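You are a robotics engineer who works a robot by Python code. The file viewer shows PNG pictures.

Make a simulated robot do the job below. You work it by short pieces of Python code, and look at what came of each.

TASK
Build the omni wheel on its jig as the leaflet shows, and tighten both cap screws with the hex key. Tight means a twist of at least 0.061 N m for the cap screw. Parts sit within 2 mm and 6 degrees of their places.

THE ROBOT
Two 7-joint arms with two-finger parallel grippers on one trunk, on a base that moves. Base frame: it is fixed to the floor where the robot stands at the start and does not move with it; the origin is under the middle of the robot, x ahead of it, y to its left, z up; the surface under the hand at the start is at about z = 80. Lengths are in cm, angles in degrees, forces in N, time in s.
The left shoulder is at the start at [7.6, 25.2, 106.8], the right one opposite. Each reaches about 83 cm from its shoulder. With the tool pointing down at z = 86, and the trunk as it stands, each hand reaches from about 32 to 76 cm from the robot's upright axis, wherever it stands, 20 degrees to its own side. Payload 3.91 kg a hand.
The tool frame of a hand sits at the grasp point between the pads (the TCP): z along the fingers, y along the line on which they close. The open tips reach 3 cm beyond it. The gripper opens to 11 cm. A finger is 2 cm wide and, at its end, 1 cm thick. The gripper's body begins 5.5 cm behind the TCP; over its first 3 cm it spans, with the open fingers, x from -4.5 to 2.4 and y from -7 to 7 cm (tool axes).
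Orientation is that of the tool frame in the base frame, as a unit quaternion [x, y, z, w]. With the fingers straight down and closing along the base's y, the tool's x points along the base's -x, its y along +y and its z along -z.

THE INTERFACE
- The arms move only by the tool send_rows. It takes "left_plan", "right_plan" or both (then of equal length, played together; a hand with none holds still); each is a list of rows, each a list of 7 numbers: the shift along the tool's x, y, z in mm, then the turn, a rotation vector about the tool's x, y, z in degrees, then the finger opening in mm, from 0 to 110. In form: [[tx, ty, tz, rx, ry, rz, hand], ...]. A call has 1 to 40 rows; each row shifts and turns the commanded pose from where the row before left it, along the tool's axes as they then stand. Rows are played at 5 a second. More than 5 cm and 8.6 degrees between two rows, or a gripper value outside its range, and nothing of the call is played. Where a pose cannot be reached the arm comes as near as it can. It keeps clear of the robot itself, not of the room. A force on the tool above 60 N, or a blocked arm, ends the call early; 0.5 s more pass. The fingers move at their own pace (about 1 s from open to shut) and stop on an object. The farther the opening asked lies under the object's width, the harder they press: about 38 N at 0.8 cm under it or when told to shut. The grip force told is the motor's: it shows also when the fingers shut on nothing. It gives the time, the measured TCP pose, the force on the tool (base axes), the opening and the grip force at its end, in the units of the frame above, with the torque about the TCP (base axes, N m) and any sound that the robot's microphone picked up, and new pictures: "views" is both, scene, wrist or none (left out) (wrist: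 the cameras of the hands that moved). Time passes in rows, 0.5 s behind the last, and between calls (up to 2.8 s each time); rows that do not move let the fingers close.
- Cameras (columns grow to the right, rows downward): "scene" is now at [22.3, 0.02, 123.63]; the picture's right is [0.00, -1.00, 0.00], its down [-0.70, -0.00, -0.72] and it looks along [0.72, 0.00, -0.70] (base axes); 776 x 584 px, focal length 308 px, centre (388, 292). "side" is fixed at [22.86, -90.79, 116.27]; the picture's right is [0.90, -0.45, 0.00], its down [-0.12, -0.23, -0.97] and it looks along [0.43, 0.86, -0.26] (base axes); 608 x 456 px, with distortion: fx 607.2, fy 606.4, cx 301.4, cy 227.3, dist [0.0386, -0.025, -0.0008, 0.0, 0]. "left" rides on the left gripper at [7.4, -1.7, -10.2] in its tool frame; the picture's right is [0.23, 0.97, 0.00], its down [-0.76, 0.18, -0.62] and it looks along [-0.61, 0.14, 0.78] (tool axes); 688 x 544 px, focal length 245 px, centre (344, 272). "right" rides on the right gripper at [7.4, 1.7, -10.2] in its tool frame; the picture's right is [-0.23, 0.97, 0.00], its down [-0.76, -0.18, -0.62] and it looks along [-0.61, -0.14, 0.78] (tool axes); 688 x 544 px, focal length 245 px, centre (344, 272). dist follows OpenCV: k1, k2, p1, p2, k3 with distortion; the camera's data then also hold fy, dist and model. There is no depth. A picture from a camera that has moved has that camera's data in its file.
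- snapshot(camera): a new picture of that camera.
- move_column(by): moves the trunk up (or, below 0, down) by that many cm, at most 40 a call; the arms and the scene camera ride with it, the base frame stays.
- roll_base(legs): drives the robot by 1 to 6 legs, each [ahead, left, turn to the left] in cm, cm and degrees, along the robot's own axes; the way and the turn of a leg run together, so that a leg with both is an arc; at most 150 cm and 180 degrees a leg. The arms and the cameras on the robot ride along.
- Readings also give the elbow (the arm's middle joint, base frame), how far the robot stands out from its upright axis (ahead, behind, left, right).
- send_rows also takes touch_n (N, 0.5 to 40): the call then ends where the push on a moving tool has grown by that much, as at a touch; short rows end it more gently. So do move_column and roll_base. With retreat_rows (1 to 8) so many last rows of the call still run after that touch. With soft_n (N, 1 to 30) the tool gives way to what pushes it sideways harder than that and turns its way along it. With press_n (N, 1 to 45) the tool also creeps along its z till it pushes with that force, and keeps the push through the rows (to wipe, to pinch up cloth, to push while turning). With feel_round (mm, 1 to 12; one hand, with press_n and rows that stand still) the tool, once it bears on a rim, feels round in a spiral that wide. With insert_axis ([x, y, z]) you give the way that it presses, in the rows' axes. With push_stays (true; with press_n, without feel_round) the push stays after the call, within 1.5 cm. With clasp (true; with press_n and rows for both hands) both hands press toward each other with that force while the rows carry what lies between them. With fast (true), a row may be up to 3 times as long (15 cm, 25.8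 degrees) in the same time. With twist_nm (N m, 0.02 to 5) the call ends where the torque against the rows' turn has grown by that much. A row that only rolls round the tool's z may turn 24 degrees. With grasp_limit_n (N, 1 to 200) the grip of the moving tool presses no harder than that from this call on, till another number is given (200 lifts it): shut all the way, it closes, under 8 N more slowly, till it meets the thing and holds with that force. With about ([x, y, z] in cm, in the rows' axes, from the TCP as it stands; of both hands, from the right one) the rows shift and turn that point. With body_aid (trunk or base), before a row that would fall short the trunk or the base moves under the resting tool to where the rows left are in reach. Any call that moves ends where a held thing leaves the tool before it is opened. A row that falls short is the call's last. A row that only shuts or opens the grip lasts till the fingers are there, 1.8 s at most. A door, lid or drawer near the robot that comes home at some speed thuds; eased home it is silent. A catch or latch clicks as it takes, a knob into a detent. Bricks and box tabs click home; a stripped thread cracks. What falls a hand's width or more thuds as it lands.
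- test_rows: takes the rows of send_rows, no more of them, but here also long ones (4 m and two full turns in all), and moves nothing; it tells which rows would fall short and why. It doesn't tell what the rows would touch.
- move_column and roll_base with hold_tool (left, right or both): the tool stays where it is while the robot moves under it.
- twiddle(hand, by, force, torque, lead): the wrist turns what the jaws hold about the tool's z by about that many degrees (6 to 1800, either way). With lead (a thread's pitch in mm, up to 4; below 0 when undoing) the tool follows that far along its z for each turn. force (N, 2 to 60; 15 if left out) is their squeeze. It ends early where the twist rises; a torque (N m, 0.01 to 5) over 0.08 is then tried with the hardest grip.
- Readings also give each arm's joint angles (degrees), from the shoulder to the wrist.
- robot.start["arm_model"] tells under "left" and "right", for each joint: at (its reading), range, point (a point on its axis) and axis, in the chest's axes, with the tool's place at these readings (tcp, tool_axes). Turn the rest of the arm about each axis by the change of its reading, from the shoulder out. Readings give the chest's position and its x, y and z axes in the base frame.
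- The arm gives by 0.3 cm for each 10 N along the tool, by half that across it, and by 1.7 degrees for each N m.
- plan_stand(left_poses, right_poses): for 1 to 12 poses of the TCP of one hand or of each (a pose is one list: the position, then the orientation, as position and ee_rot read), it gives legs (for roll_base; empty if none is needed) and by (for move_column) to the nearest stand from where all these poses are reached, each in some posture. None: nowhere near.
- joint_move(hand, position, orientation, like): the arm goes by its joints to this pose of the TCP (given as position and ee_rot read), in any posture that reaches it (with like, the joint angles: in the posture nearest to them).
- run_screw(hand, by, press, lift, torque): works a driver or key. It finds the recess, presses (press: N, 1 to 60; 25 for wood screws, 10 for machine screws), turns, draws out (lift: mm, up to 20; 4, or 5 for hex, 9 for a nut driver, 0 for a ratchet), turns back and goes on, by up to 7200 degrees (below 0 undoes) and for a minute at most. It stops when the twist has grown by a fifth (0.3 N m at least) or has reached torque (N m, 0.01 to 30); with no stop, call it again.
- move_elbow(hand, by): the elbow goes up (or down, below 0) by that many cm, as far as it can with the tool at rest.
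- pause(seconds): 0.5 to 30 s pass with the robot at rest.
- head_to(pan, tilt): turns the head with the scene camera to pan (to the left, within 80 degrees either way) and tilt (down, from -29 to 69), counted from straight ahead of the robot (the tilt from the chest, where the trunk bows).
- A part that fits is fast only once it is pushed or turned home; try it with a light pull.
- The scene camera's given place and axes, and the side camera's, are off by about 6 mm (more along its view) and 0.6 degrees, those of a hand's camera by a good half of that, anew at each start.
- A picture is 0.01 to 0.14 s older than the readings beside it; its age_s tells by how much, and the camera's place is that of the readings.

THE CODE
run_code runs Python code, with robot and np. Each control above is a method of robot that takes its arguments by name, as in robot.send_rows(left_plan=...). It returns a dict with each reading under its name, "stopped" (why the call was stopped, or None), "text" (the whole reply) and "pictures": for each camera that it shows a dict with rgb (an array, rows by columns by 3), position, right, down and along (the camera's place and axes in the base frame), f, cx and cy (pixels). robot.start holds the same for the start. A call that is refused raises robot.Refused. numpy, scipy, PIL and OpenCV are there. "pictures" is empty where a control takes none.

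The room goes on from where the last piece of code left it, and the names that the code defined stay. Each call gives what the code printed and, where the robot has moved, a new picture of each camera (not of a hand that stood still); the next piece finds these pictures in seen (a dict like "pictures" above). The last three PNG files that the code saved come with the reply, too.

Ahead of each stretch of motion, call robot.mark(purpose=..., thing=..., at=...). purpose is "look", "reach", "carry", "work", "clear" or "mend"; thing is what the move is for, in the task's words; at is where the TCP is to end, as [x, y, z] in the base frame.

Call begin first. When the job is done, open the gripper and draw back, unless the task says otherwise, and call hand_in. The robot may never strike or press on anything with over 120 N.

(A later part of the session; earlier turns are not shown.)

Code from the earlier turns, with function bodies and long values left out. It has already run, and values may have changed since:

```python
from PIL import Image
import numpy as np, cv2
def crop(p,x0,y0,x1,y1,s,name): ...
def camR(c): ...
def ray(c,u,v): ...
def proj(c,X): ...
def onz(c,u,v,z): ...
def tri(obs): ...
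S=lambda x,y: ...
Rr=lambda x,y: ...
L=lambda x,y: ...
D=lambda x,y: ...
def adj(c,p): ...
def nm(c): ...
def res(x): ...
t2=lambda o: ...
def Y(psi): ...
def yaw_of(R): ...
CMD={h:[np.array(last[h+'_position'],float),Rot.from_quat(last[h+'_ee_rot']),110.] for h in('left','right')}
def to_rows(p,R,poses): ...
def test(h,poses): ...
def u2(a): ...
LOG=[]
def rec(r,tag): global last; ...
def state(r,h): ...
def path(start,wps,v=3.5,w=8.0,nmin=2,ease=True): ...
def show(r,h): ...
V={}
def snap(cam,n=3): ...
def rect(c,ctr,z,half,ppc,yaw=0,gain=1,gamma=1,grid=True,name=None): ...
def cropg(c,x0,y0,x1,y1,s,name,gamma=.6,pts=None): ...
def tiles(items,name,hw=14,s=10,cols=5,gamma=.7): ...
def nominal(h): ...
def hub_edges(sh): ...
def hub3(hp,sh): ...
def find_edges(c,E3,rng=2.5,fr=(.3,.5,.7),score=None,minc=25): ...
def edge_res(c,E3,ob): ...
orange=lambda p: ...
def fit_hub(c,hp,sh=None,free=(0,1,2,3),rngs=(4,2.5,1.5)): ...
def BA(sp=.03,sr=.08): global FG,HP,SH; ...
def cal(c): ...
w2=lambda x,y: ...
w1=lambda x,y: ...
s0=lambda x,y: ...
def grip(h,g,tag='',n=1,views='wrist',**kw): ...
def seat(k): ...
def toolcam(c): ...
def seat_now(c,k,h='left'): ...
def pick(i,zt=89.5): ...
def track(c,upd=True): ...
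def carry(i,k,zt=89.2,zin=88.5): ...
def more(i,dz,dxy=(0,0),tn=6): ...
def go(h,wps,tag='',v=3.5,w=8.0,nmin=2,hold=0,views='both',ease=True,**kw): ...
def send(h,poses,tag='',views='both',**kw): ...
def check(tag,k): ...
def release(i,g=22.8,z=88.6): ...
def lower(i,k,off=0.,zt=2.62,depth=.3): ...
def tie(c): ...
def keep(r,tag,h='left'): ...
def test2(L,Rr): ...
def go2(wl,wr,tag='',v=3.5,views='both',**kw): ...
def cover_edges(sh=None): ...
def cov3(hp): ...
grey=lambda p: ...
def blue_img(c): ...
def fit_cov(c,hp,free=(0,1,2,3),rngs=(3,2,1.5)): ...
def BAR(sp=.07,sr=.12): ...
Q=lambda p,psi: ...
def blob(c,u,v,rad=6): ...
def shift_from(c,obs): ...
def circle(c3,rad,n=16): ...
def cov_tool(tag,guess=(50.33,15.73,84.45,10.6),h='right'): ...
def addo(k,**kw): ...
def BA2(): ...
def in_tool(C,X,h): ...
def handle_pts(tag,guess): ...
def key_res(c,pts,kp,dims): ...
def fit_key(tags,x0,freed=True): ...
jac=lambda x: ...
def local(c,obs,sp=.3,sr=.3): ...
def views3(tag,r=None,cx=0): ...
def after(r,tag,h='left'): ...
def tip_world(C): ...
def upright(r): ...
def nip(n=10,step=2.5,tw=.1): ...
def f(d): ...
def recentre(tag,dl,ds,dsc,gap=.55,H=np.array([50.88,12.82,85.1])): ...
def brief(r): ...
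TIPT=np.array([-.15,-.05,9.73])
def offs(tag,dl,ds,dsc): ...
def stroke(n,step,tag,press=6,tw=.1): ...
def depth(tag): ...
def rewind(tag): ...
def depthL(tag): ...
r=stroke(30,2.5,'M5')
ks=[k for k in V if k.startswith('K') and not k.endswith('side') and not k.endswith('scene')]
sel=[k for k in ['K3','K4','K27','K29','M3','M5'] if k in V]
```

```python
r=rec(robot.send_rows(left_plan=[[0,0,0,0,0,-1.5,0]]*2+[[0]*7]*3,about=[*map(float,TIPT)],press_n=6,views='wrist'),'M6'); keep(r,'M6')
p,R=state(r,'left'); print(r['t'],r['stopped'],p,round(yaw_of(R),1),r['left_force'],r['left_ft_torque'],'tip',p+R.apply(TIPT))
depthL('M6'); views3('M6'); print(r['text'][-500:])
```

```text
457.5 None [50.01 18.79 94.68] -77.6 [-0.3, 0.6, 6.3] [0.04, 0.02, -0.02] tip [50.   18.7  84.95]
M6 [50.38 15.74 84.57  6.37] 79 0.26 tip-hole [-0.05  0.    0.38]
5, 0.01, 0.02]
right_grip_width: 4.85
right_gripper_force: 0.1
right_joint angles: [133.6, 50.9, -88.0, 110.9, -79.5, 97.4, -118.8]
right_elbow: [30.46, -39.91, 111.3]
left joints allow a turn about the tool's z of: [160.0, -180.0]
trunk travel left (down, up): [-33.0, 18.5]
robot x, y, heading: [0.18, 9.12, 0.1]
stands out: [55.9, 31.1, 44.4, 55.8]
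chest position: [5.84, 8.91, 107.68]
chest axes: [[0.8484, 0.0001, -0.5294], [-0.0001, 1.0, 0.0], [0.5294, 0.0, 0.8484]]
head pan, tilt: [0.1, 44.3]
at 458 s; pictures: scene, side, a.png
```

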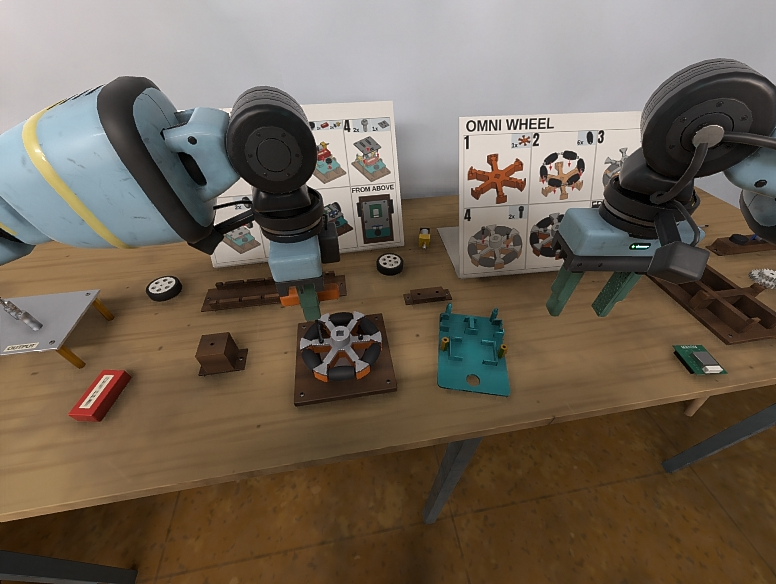

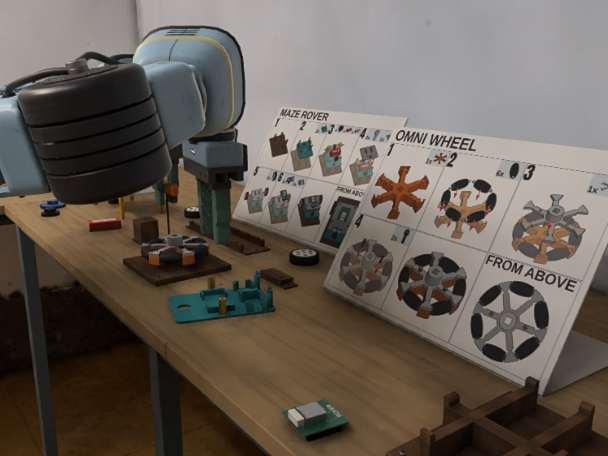

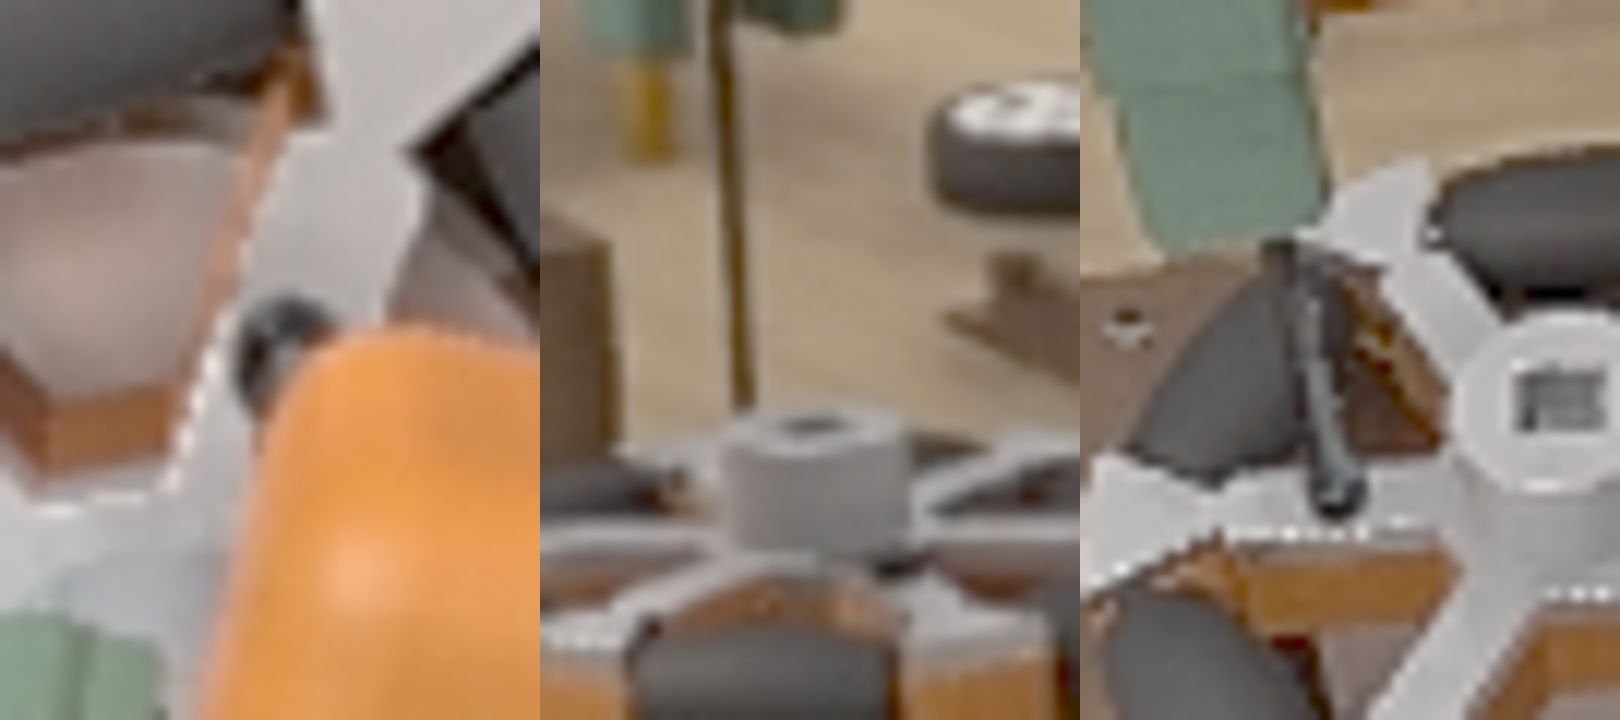

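```python
r=rec(robot.send_rows(left_plan=[[0,0,0,0,0,1.25,0]]*4+[[0]*7]*3,about=[*map(float,TIPT)],press_n=5,twist_nm=.13,views='wrist'),'M7'); keep(r,'M7')
p,R=state(r,'left'); print(r['t'],r['stopped'],p,round(yaw_of(R),1),r['left_force'],r['left_ft_torque'],'tip',p+R.apply(TIPT))
depthL('M7'); views3('M7'); print([k for k in r if 'sound' in k or 'mean' in k])
```

```text
459.0 stopped in row 5 (left hand): the torque grew by the amount asked; the commanded pose is now the measured one [50.   18.8  94.68] -81.8 [0.4, 0.7, 0.0] [0.03, -0.03, 0.06] tip [50.04 18.72 84.95]
M7 [50.38 15.74 84.53  5.83] 73 0.29 tip-hole [-0.04  0.02  0.42]
[]
at 459 s; pictures: scene, left, side, a.png
```

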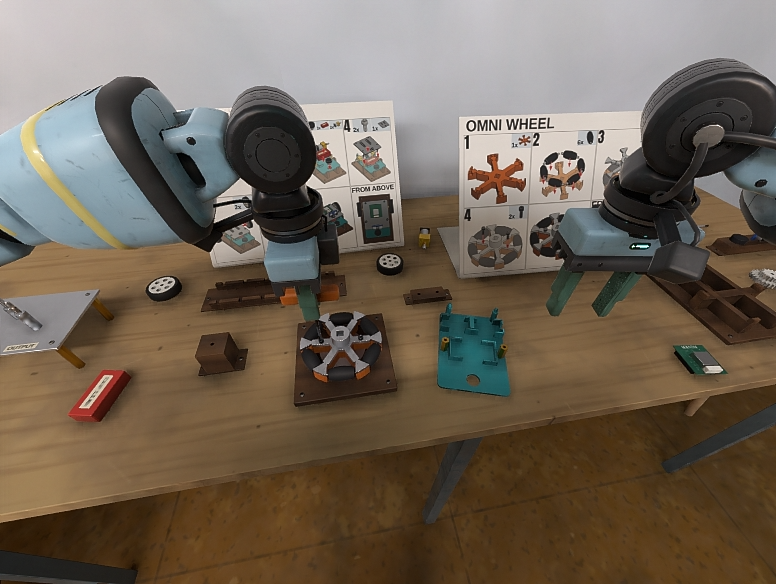

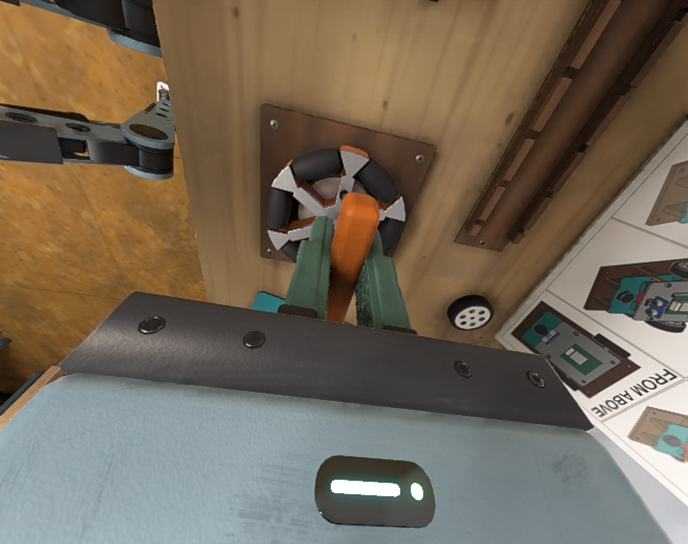

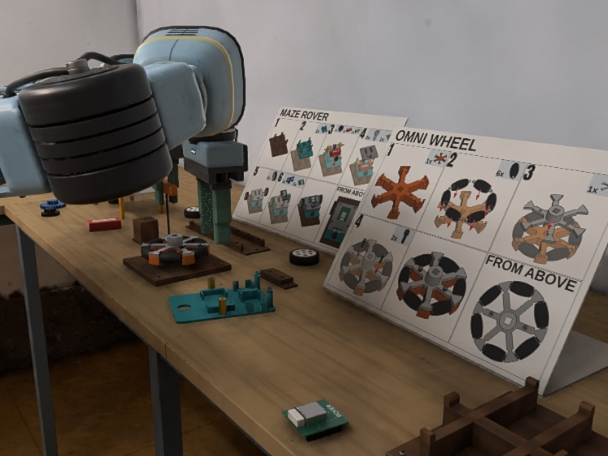

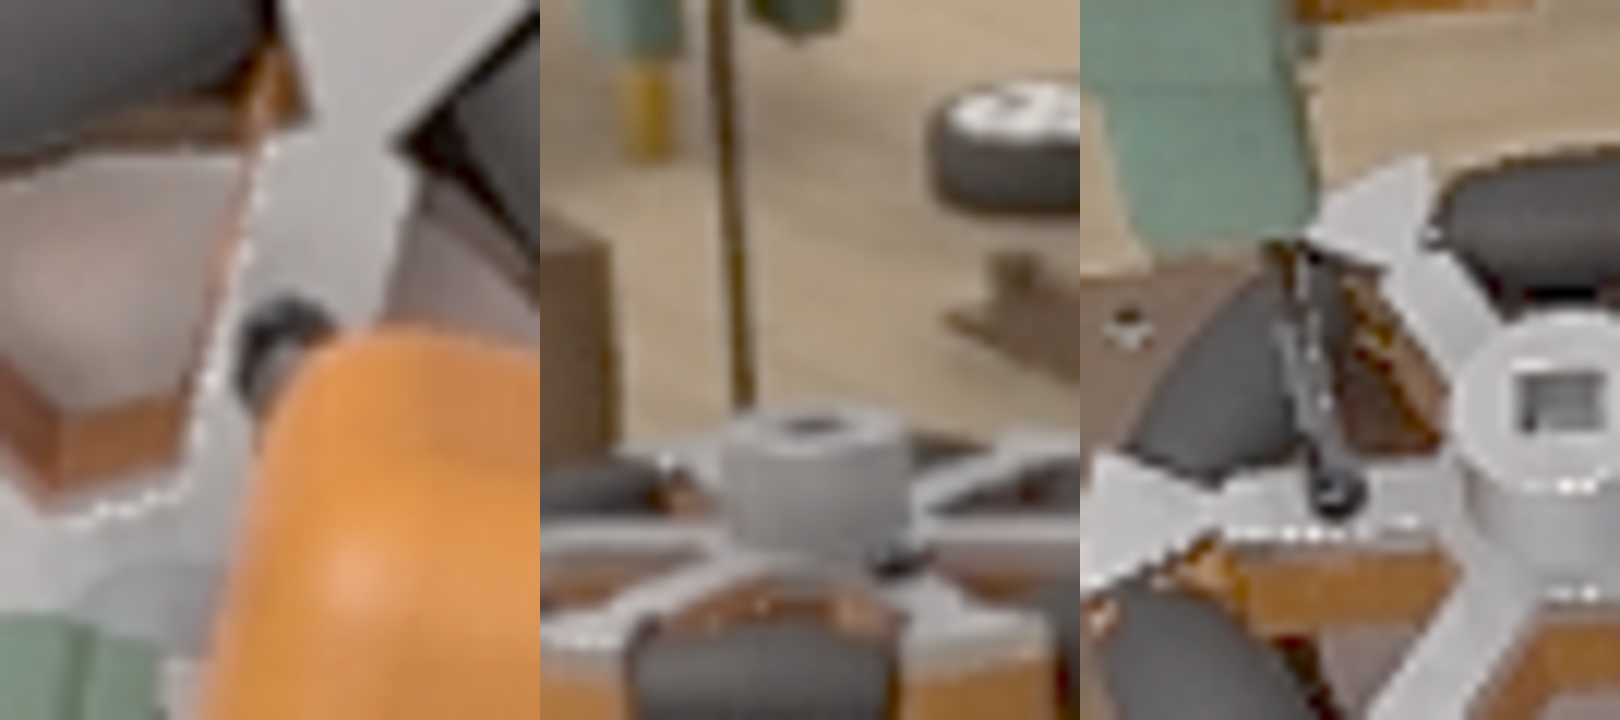

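```python
print([l for l in r['text'].split('\n') if 'sound' in l.lower() or 'crack' in l.lower() or 'hear' in l.lower()], r['text'][:200])
robot.mark(purpose='clear',thing='hex key out of the cap screw',at=[49.85,18.78,95.6])
r=rec(robot.send_rows(left_plan=[[0,0,0,0,0,-3,0],[0,-.85,0,0,0,-2.5,0],[0,-.85,0,0,0,-2.5,0],[0,0,-.5,0,0,0,0],[0,0,-2.5,0,0,0,0],[0,0,-3.5,0,0,0,0],[0,0,-3.5,0,0,0,0]],views='wrist'),'M8'); keep(r,'M8')
p,R=state(r,'left'); CMD['left']=[p,R,0.]
print(r['t'],r['stopped'],p,round(yaw_of(R),1),r['left_force'],r['left_ft_torque'],'tip',p+R.apply(TIPT))
depthL('M8'); views3('M8')
```

```text
[] t: 459.0
left_position: [50.0, 18.8, 94.68]
left_ee_rot: [0.655, 0.756, 0.005, 0.0]
left_force: [0.4, 0.7, 0.0]
left_ft_torque: [0.03, -0.03, 0.06]
left_grip_width: 1.53
left_gripper_force: 38.3
left_
460.7 None [49.72 18.77 95.68] -73.6 [0.3, -0.5, -0.6] [0.02, -0.02, -0.02] tip [49.76 18.67 85.95]
M8 [50.25 15.79 84.54  8.17] 77 0.28 tip-hole [-0.07 -0.06  1.41]
at 461 s; pictures: scene, left, side, a.png
```

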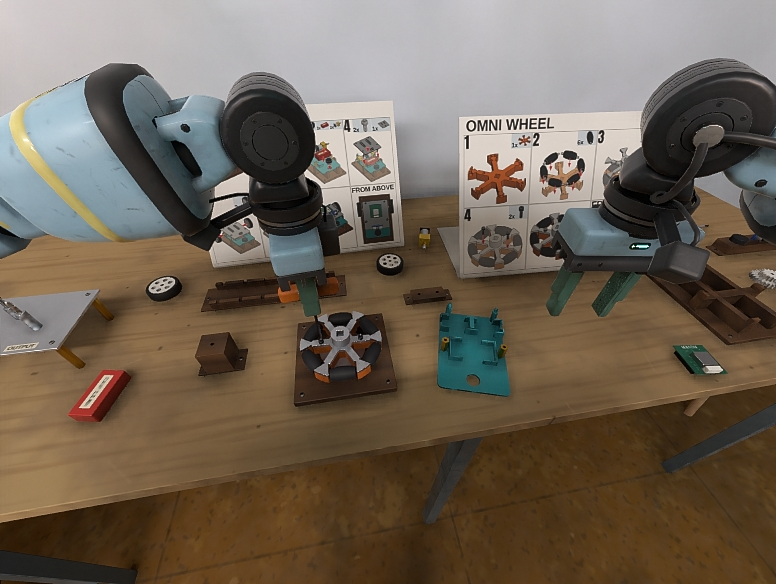

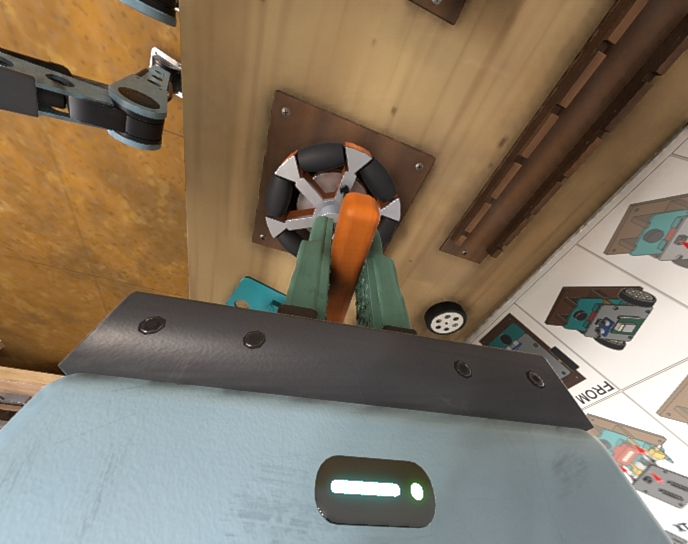

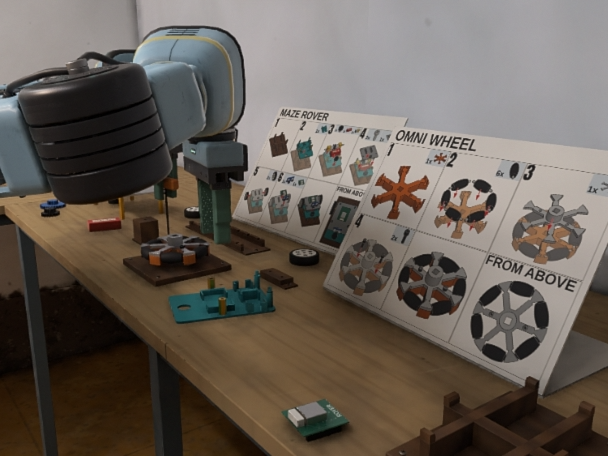

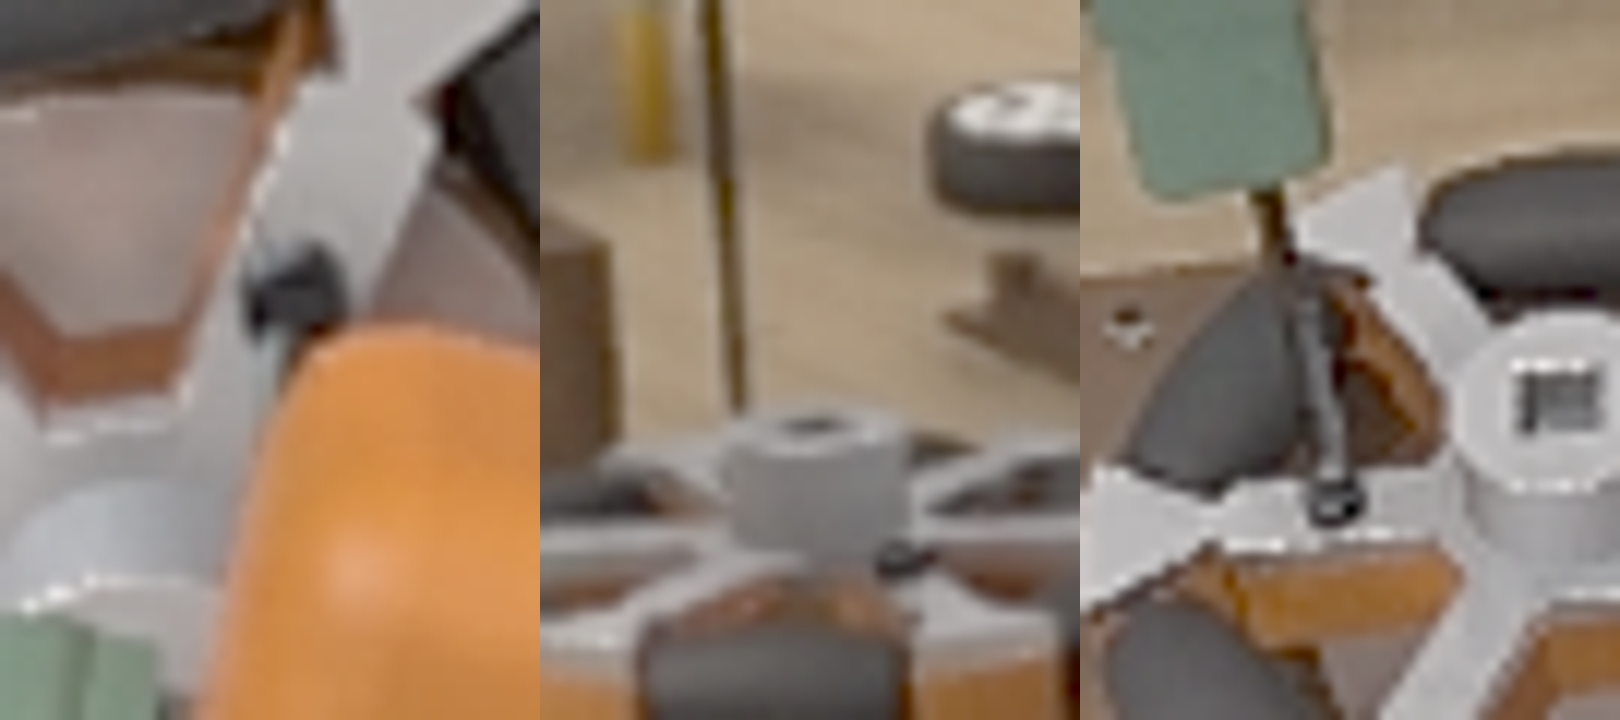

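```python
robot.mark(purpose='carry',thing='hex key back to its stand',at=[49.15,34.93,90.4])
p,R,g=CMD['left']
r=go('left',[([49.65,21,96.7],Y(-72),0),([49.2,32.5,96.7],Y(-66),0),([49.15,34.94,95.45],Y(-64.85),0)],'M9',v=2.5,views='wrist')
c=keep(r,'M9'); sd=robot.snapshot(camera='side')['pictures']['side']; sc=robot.snapshot(camera='scene')['pictures']['scene']
Image.fromarray(np.hstack([cropg(V['K29'],320,165,365,225,10,None,gamma=.6),cropg(c,320,165,365,225,10,None,gamma=.6),cropg(sd,122,180,167,240,10,None,gamma=.5),cropg(sc,188,300,233,360,10,None,gamma=.5)])).save('a.png')
Image.fromarray(np.hstack([cropg(V['K29scene'],188,300,233,360,12,None,gamma=.5),cropg(sc,188,300,233,360,12,None,gamma=.5)])).save('b.png')
```

```text
t=462.8 left p=[49.2  34.98 95.44] yaw=-64.93 dp=[ 0.05  0.04 -0.01] drot=[ 0.25 -0.03 -0.08] F=[-0.4, 0.4, 0.1] T=[0.0, 0.01, 0.06] w=1.53 gf=38.0 stop=None
   joints=[125.3, 52.0, -80.8, 108.4, 95.6, -100.7, -7.9] chest=[5.88, 8.91, 107.68]
at 463 s; pictures: scene, left, side, a.png, b.png
```

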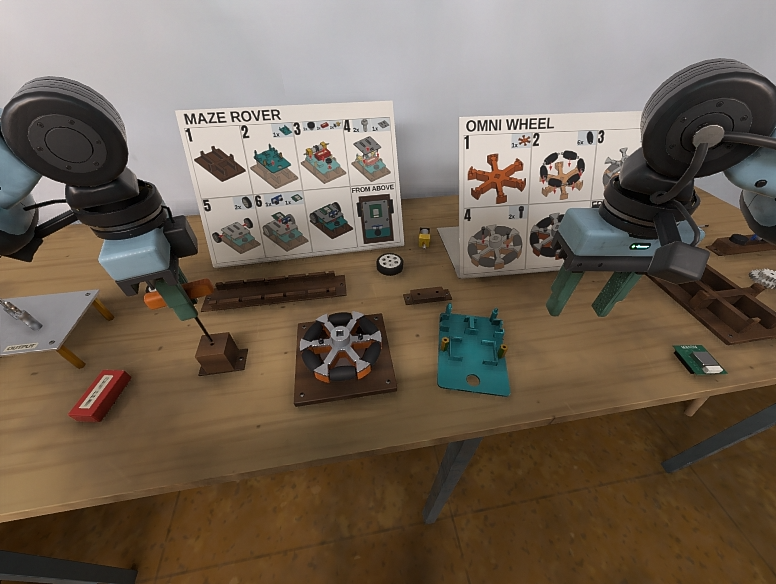

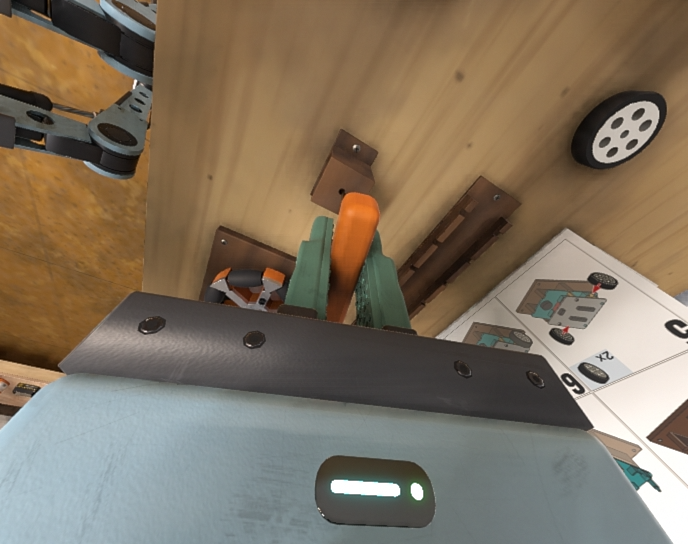

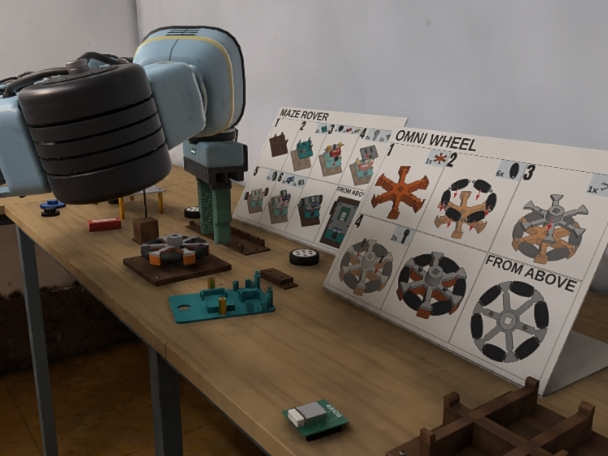

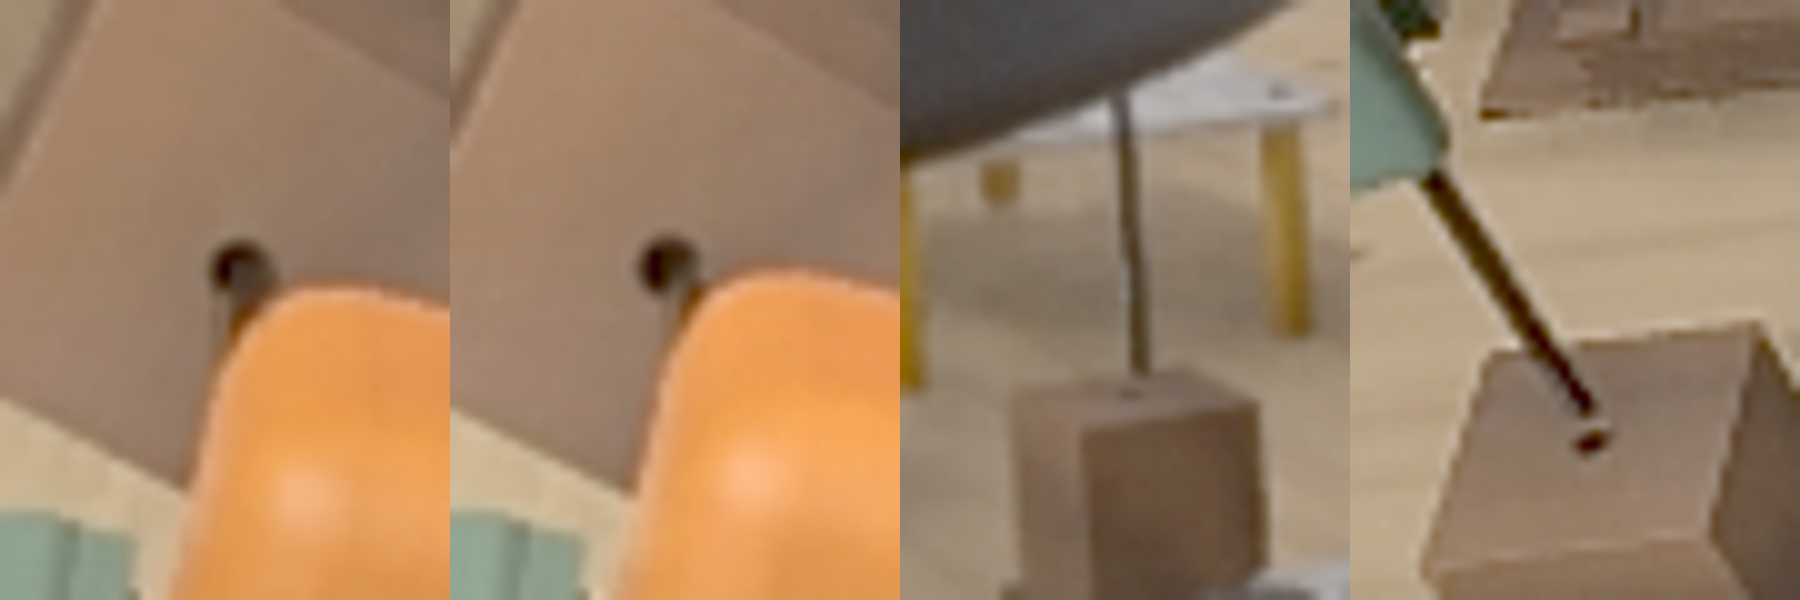

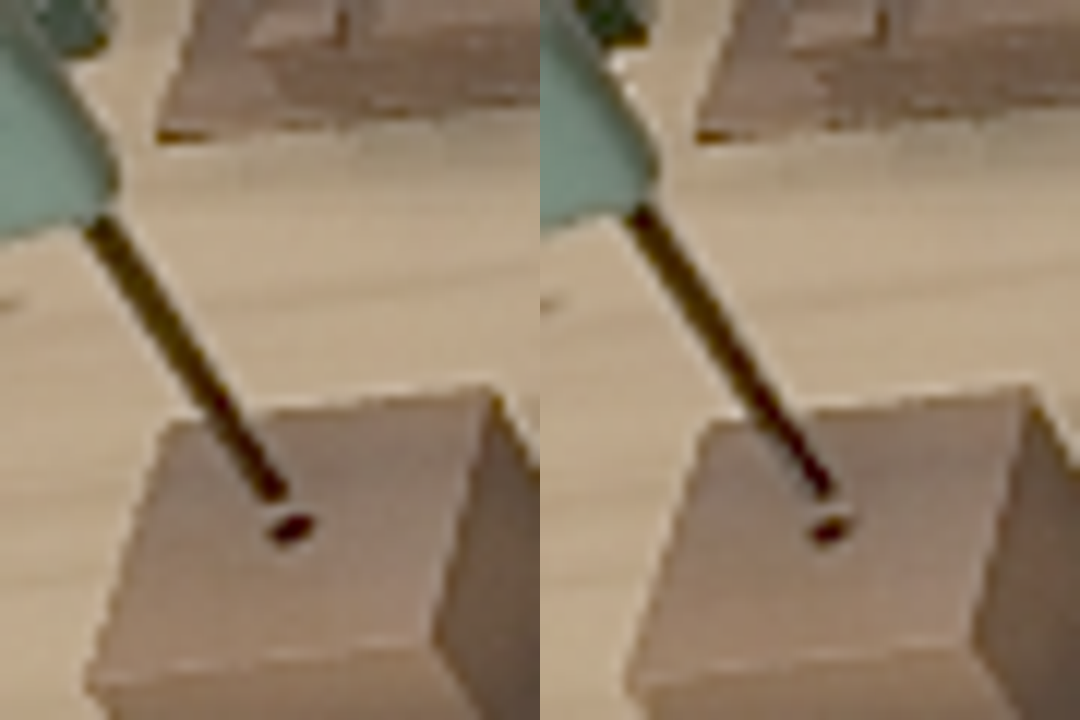

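```python
p,R,g=CMD['left']
r=go('left',[(p+np.array([-.24,-.03,-.2]),R,0),(p+np.array([-.24,-.03,-5.0]),R,0)],'M10',v=.4,touch_n=4,views='wrist')
c=keep(r,'M10'); sd=robot.snapshot(camera='side')['pictures']['side']; sc=robot.snapshot(camera='scene')['pictures']['scene']
Image.fromarray(np.hstack([cropg(c,320,165,365,225,10,None,gamma=.6),cropg(sd,122,180,167,240,10,None,gamma=.5),cropg(sc,188,300,233,360,10,None,gamma=.5)])).save('a.png')
```

```text
t=466.1 left p=[49.06 34.83 90.46] yaw=-64.93 dp=[ 0.15 -0.08  0.01] drot=[ 0.19 -0.12 -0.08] F=[-0.6, 0.2, -0.9] T=[0.02, -0.01, 0.0] w=1.53 gf=37.9 stop=None
   joints=[121.2, 53.1, -84.0, 110.4, 91.3, -95.3, -7.6] chest=[5.89, 8.92, 107.64]
at 466 s; pictures: scene, left, side, a.png
```

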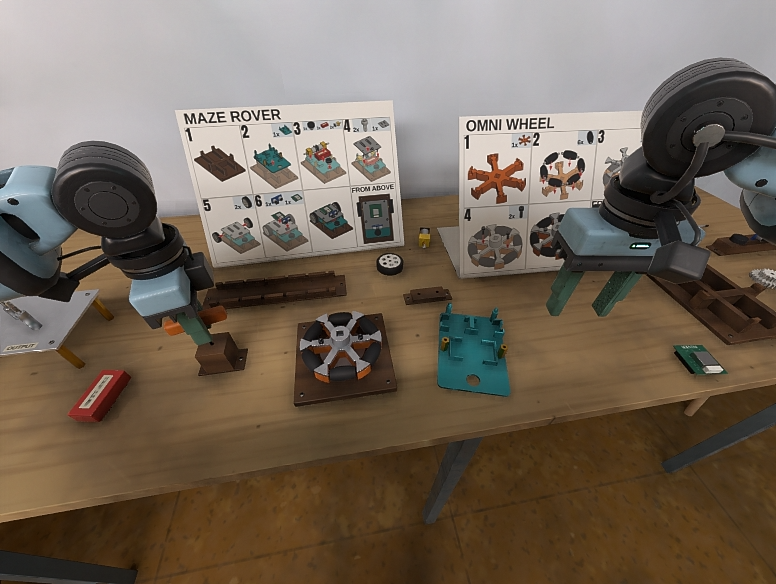

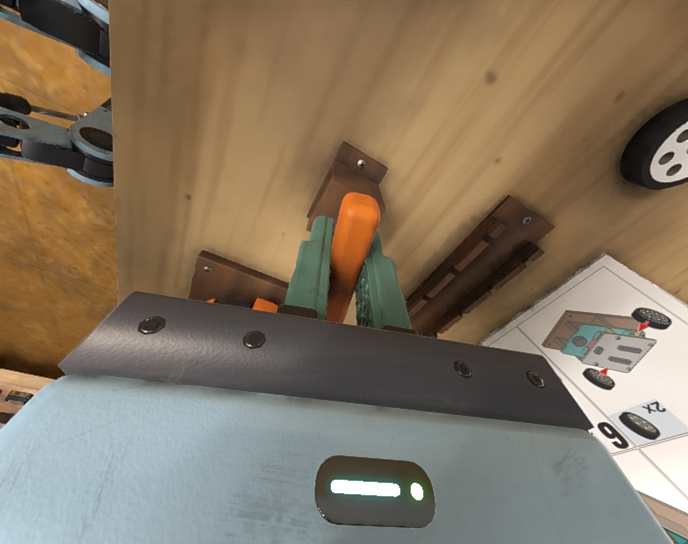

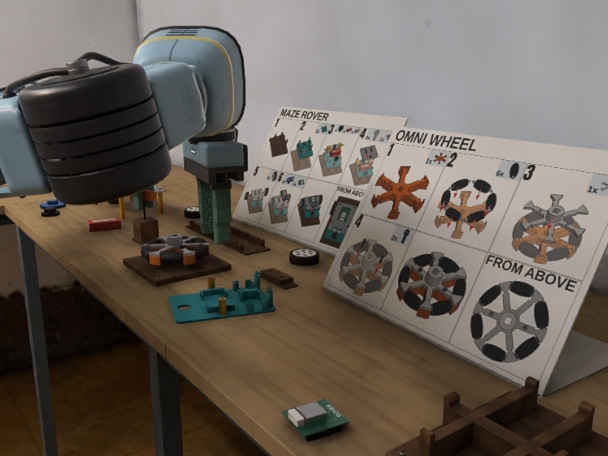

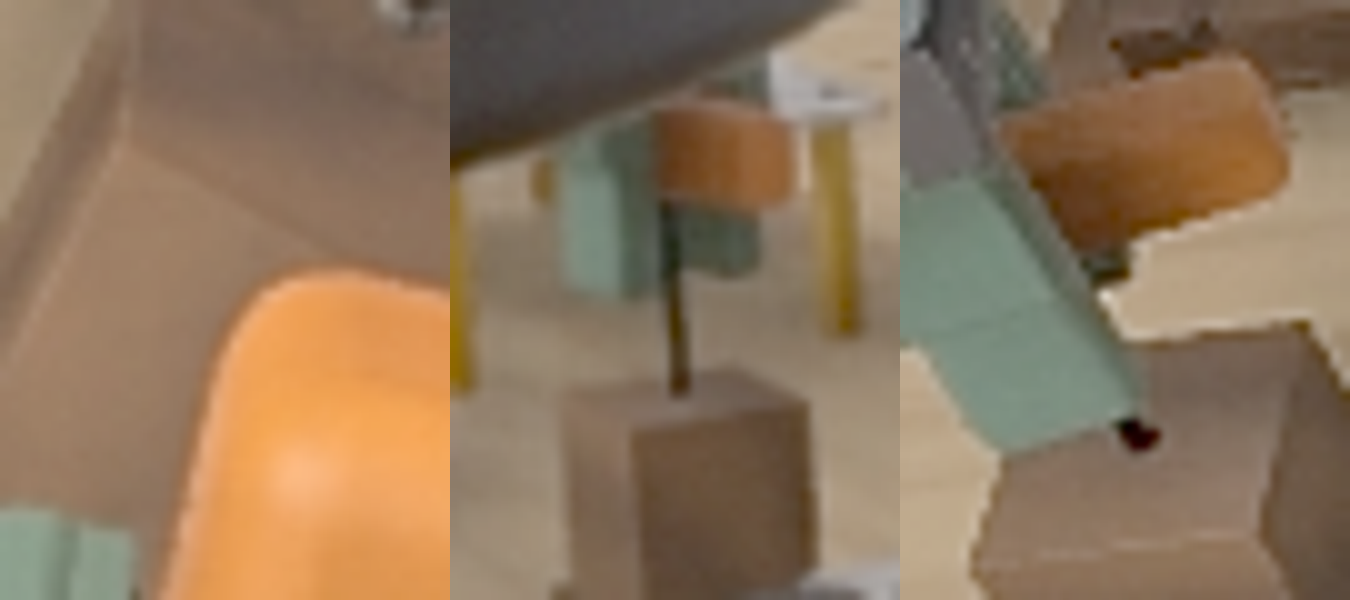

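```python
robot.mark(purpose='clear',thing='hex key',at=[45,38,101])
p,R,g=CMD['left']; a=(p,R,32.)
r=send('left',[a]+path(a,[([p[0],p[1],95.5],R,45),([45,38,101],R,60)],v=2.5),'end2')
sd=robot.snapshot(camera='side')['pictures']['side']; sc=robot.snapshot(camera='scene')['pictures']['scene']; rt=robot.snapshot(camera='right')['pictures']['right']
Image.fromarray(np.hstack([cropg(sc,285,300,405,410,7,None,gamma=.6),cropg(sd,115,180,235,290,7,None,gamma=.55)])).save('a.png')
Image.fromarray(cropg(sd,320,120,608,400,4,None,gamma=.7)).save('b.png')
Image.fromarray(rt['rgb']).save('c.png')
print(r['text'])
```

```text
t=468.4 left p=[ 45.18  38.07 100.9 ] yaw=-64.93 dp=[ 0.18  0.07 -0.1 ] drot=[ 0.17 -0.38 -0.08] F=[-0.1, -0.2, -0.2] T=[0.02, -0.02, -0.01] w=6.1 gf=0.0 stop=None
   joints=[130.3, 58.9, -76.8, 114.3, 102.5, -106.6, -7.3] chest=[5.84, 8.99, 107.9]
t: 468.4
left_position: [45.18, 38.07, 100.9]
left_ee_rot: [0.537, 0.844, 0.003, 0.002]
left_force: [-0.1, -0.2, -0.2]
left_ft_torque: [0.02, -0.02, -0.01]
left_grip_width: 6.1
left_gripper_force: 0.0
left_joint angles: [130.3, 58.9, -76.8, 114.3, 102.5, -106.6, -7.3]
left_elbow: [27.05, 61.4, 110.5]
right_position: [47.93, -14.98, 97.07]
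right_ee_rot: [0.003, 1.0, 0.0, 0.002]
right_force: [0.4, 0.8, -0.3]
right_ft_torque: [-0.01, -0.01, -0.03]
right_grip_width: 4.85
right_gripper_force: 0.2
right_joint angles: [133.2, 50.9, -88.2, 111.0, -79.8, 97.1, -118.8]
right_elbow: [30.41, -40.32, 111.59]
left joints allow a turn about the tool's z of: [160.0, -180.0]
trunk travel left (down, up): [-33.0, 18.5]
robot x, y, heading: [0.18, 9.12, 0.1]
stands out: [52.9, 31.0, 59.4, 55.8]
chest position: [5.84, 8.99, 107.9]
chest axes: [[0.8497, 0.0001, -0.5273], [-0.0001, 1.0, 0.0], [0.5273, 0.0, 0.8497]]
head pan, tilt: [0.1, 44.3]
at 468 s; pictures: scene, left, side, a.png, b.png, c.png
```

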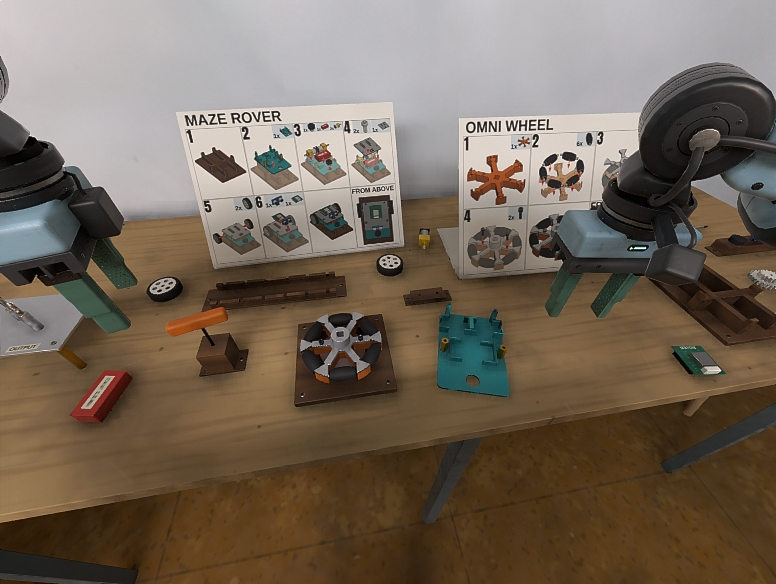

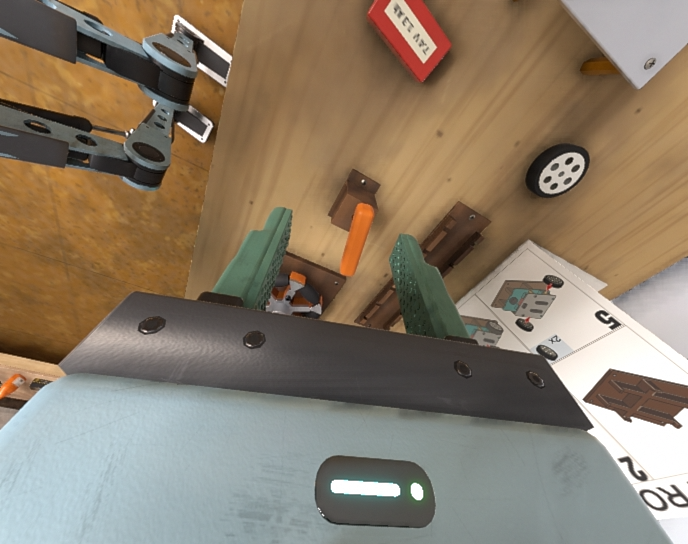

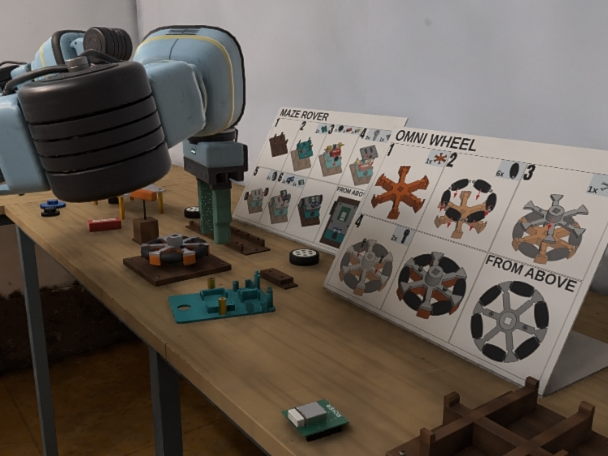

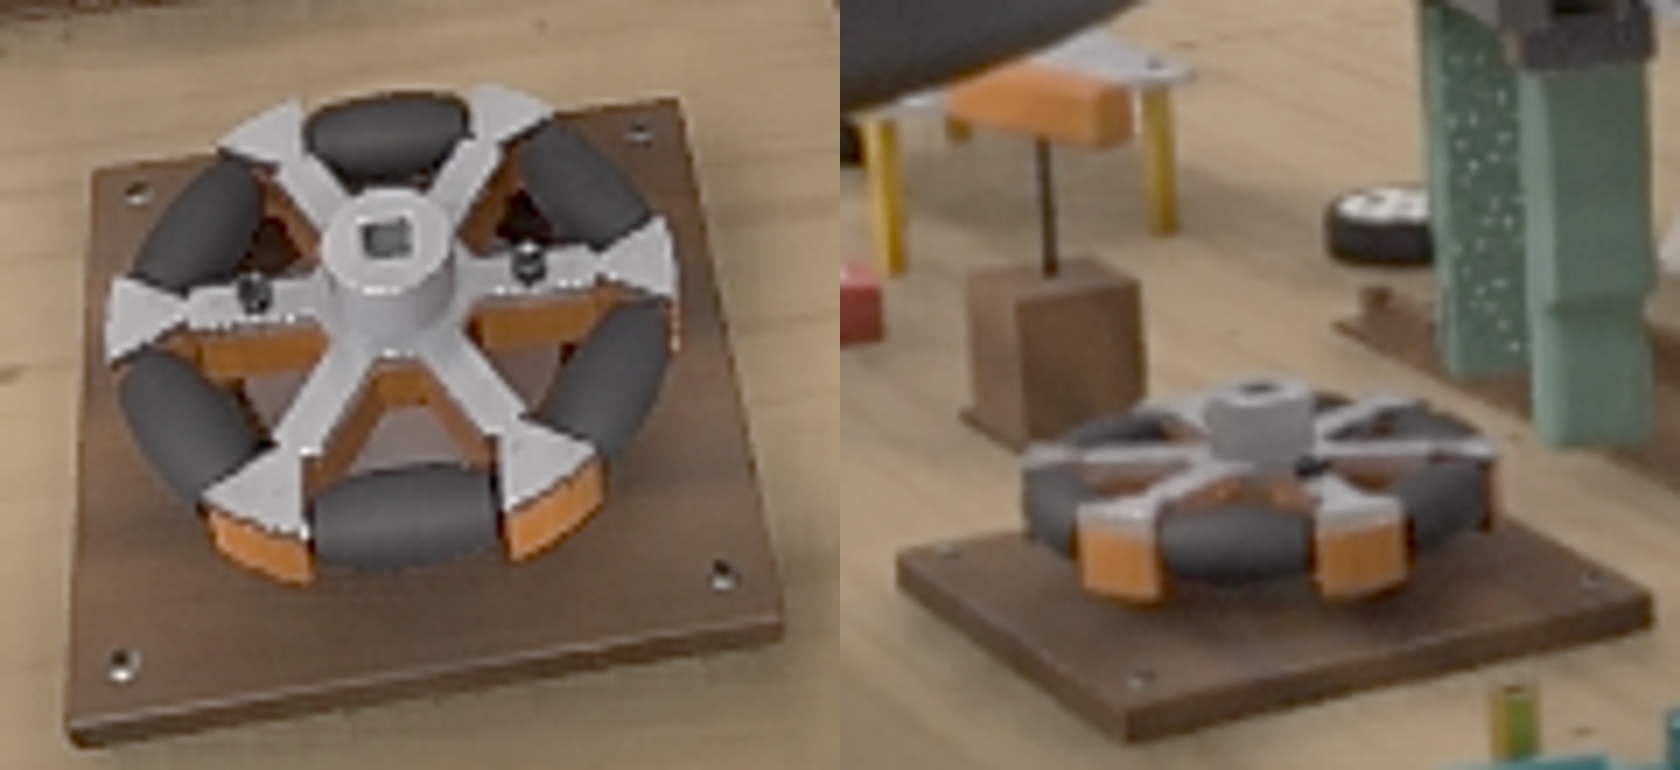

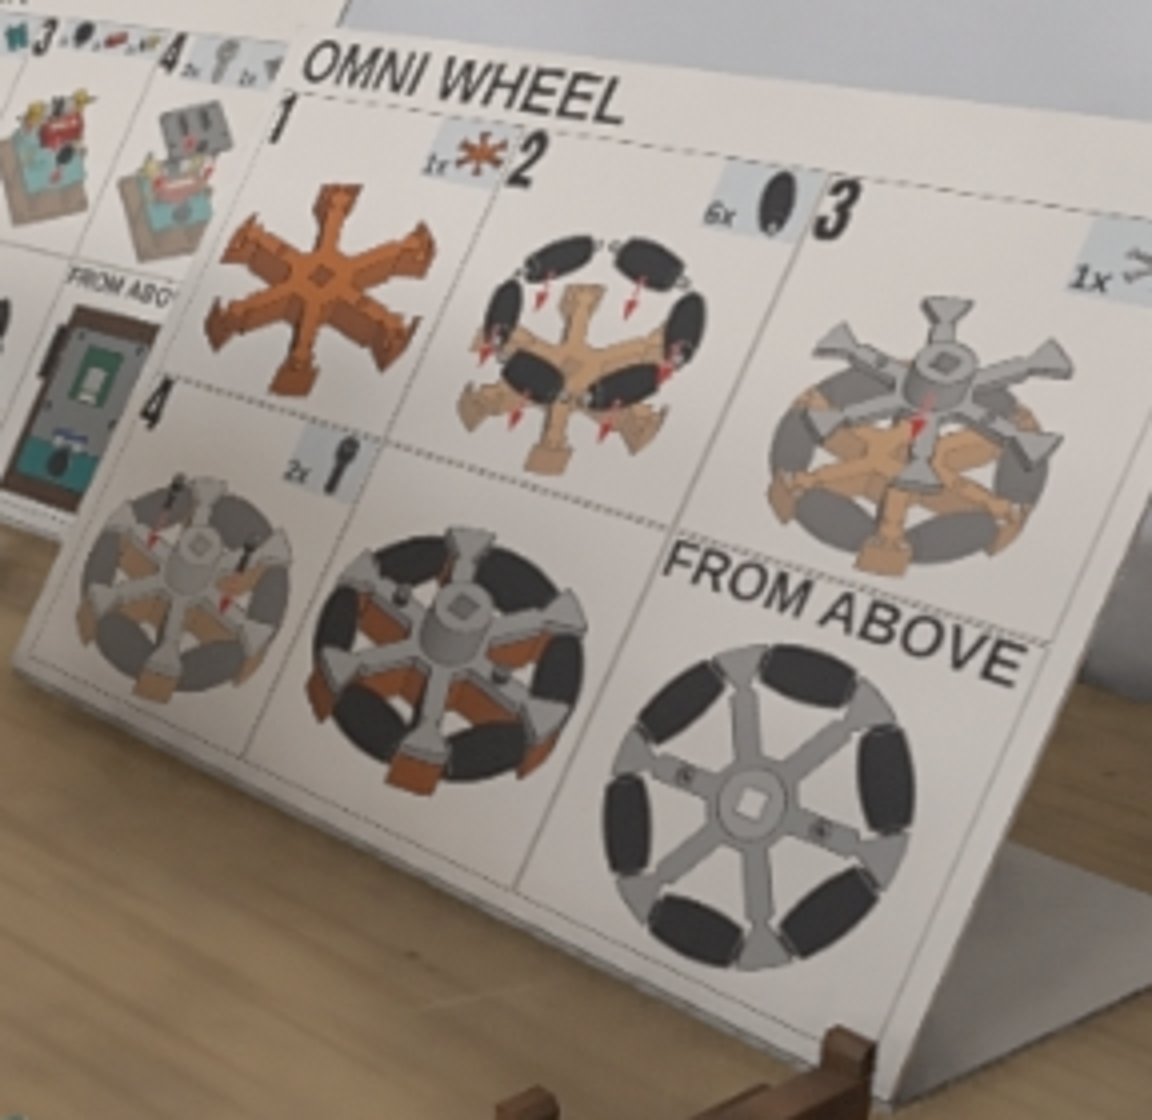

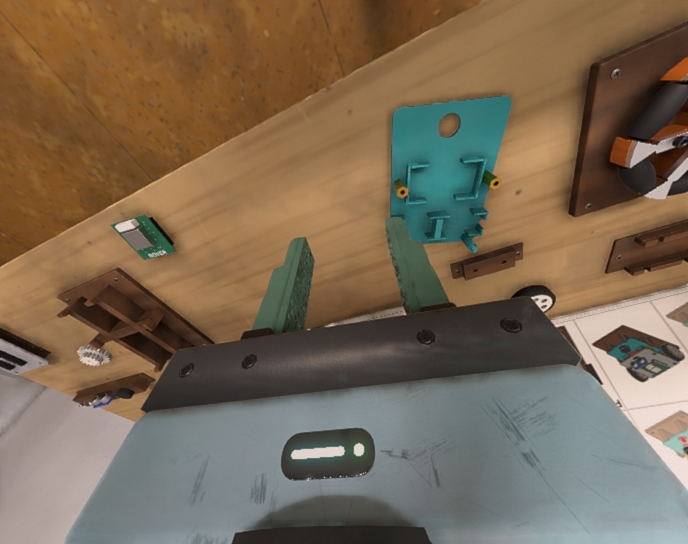

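Request:
hand_in()

```text
Handed in.
```

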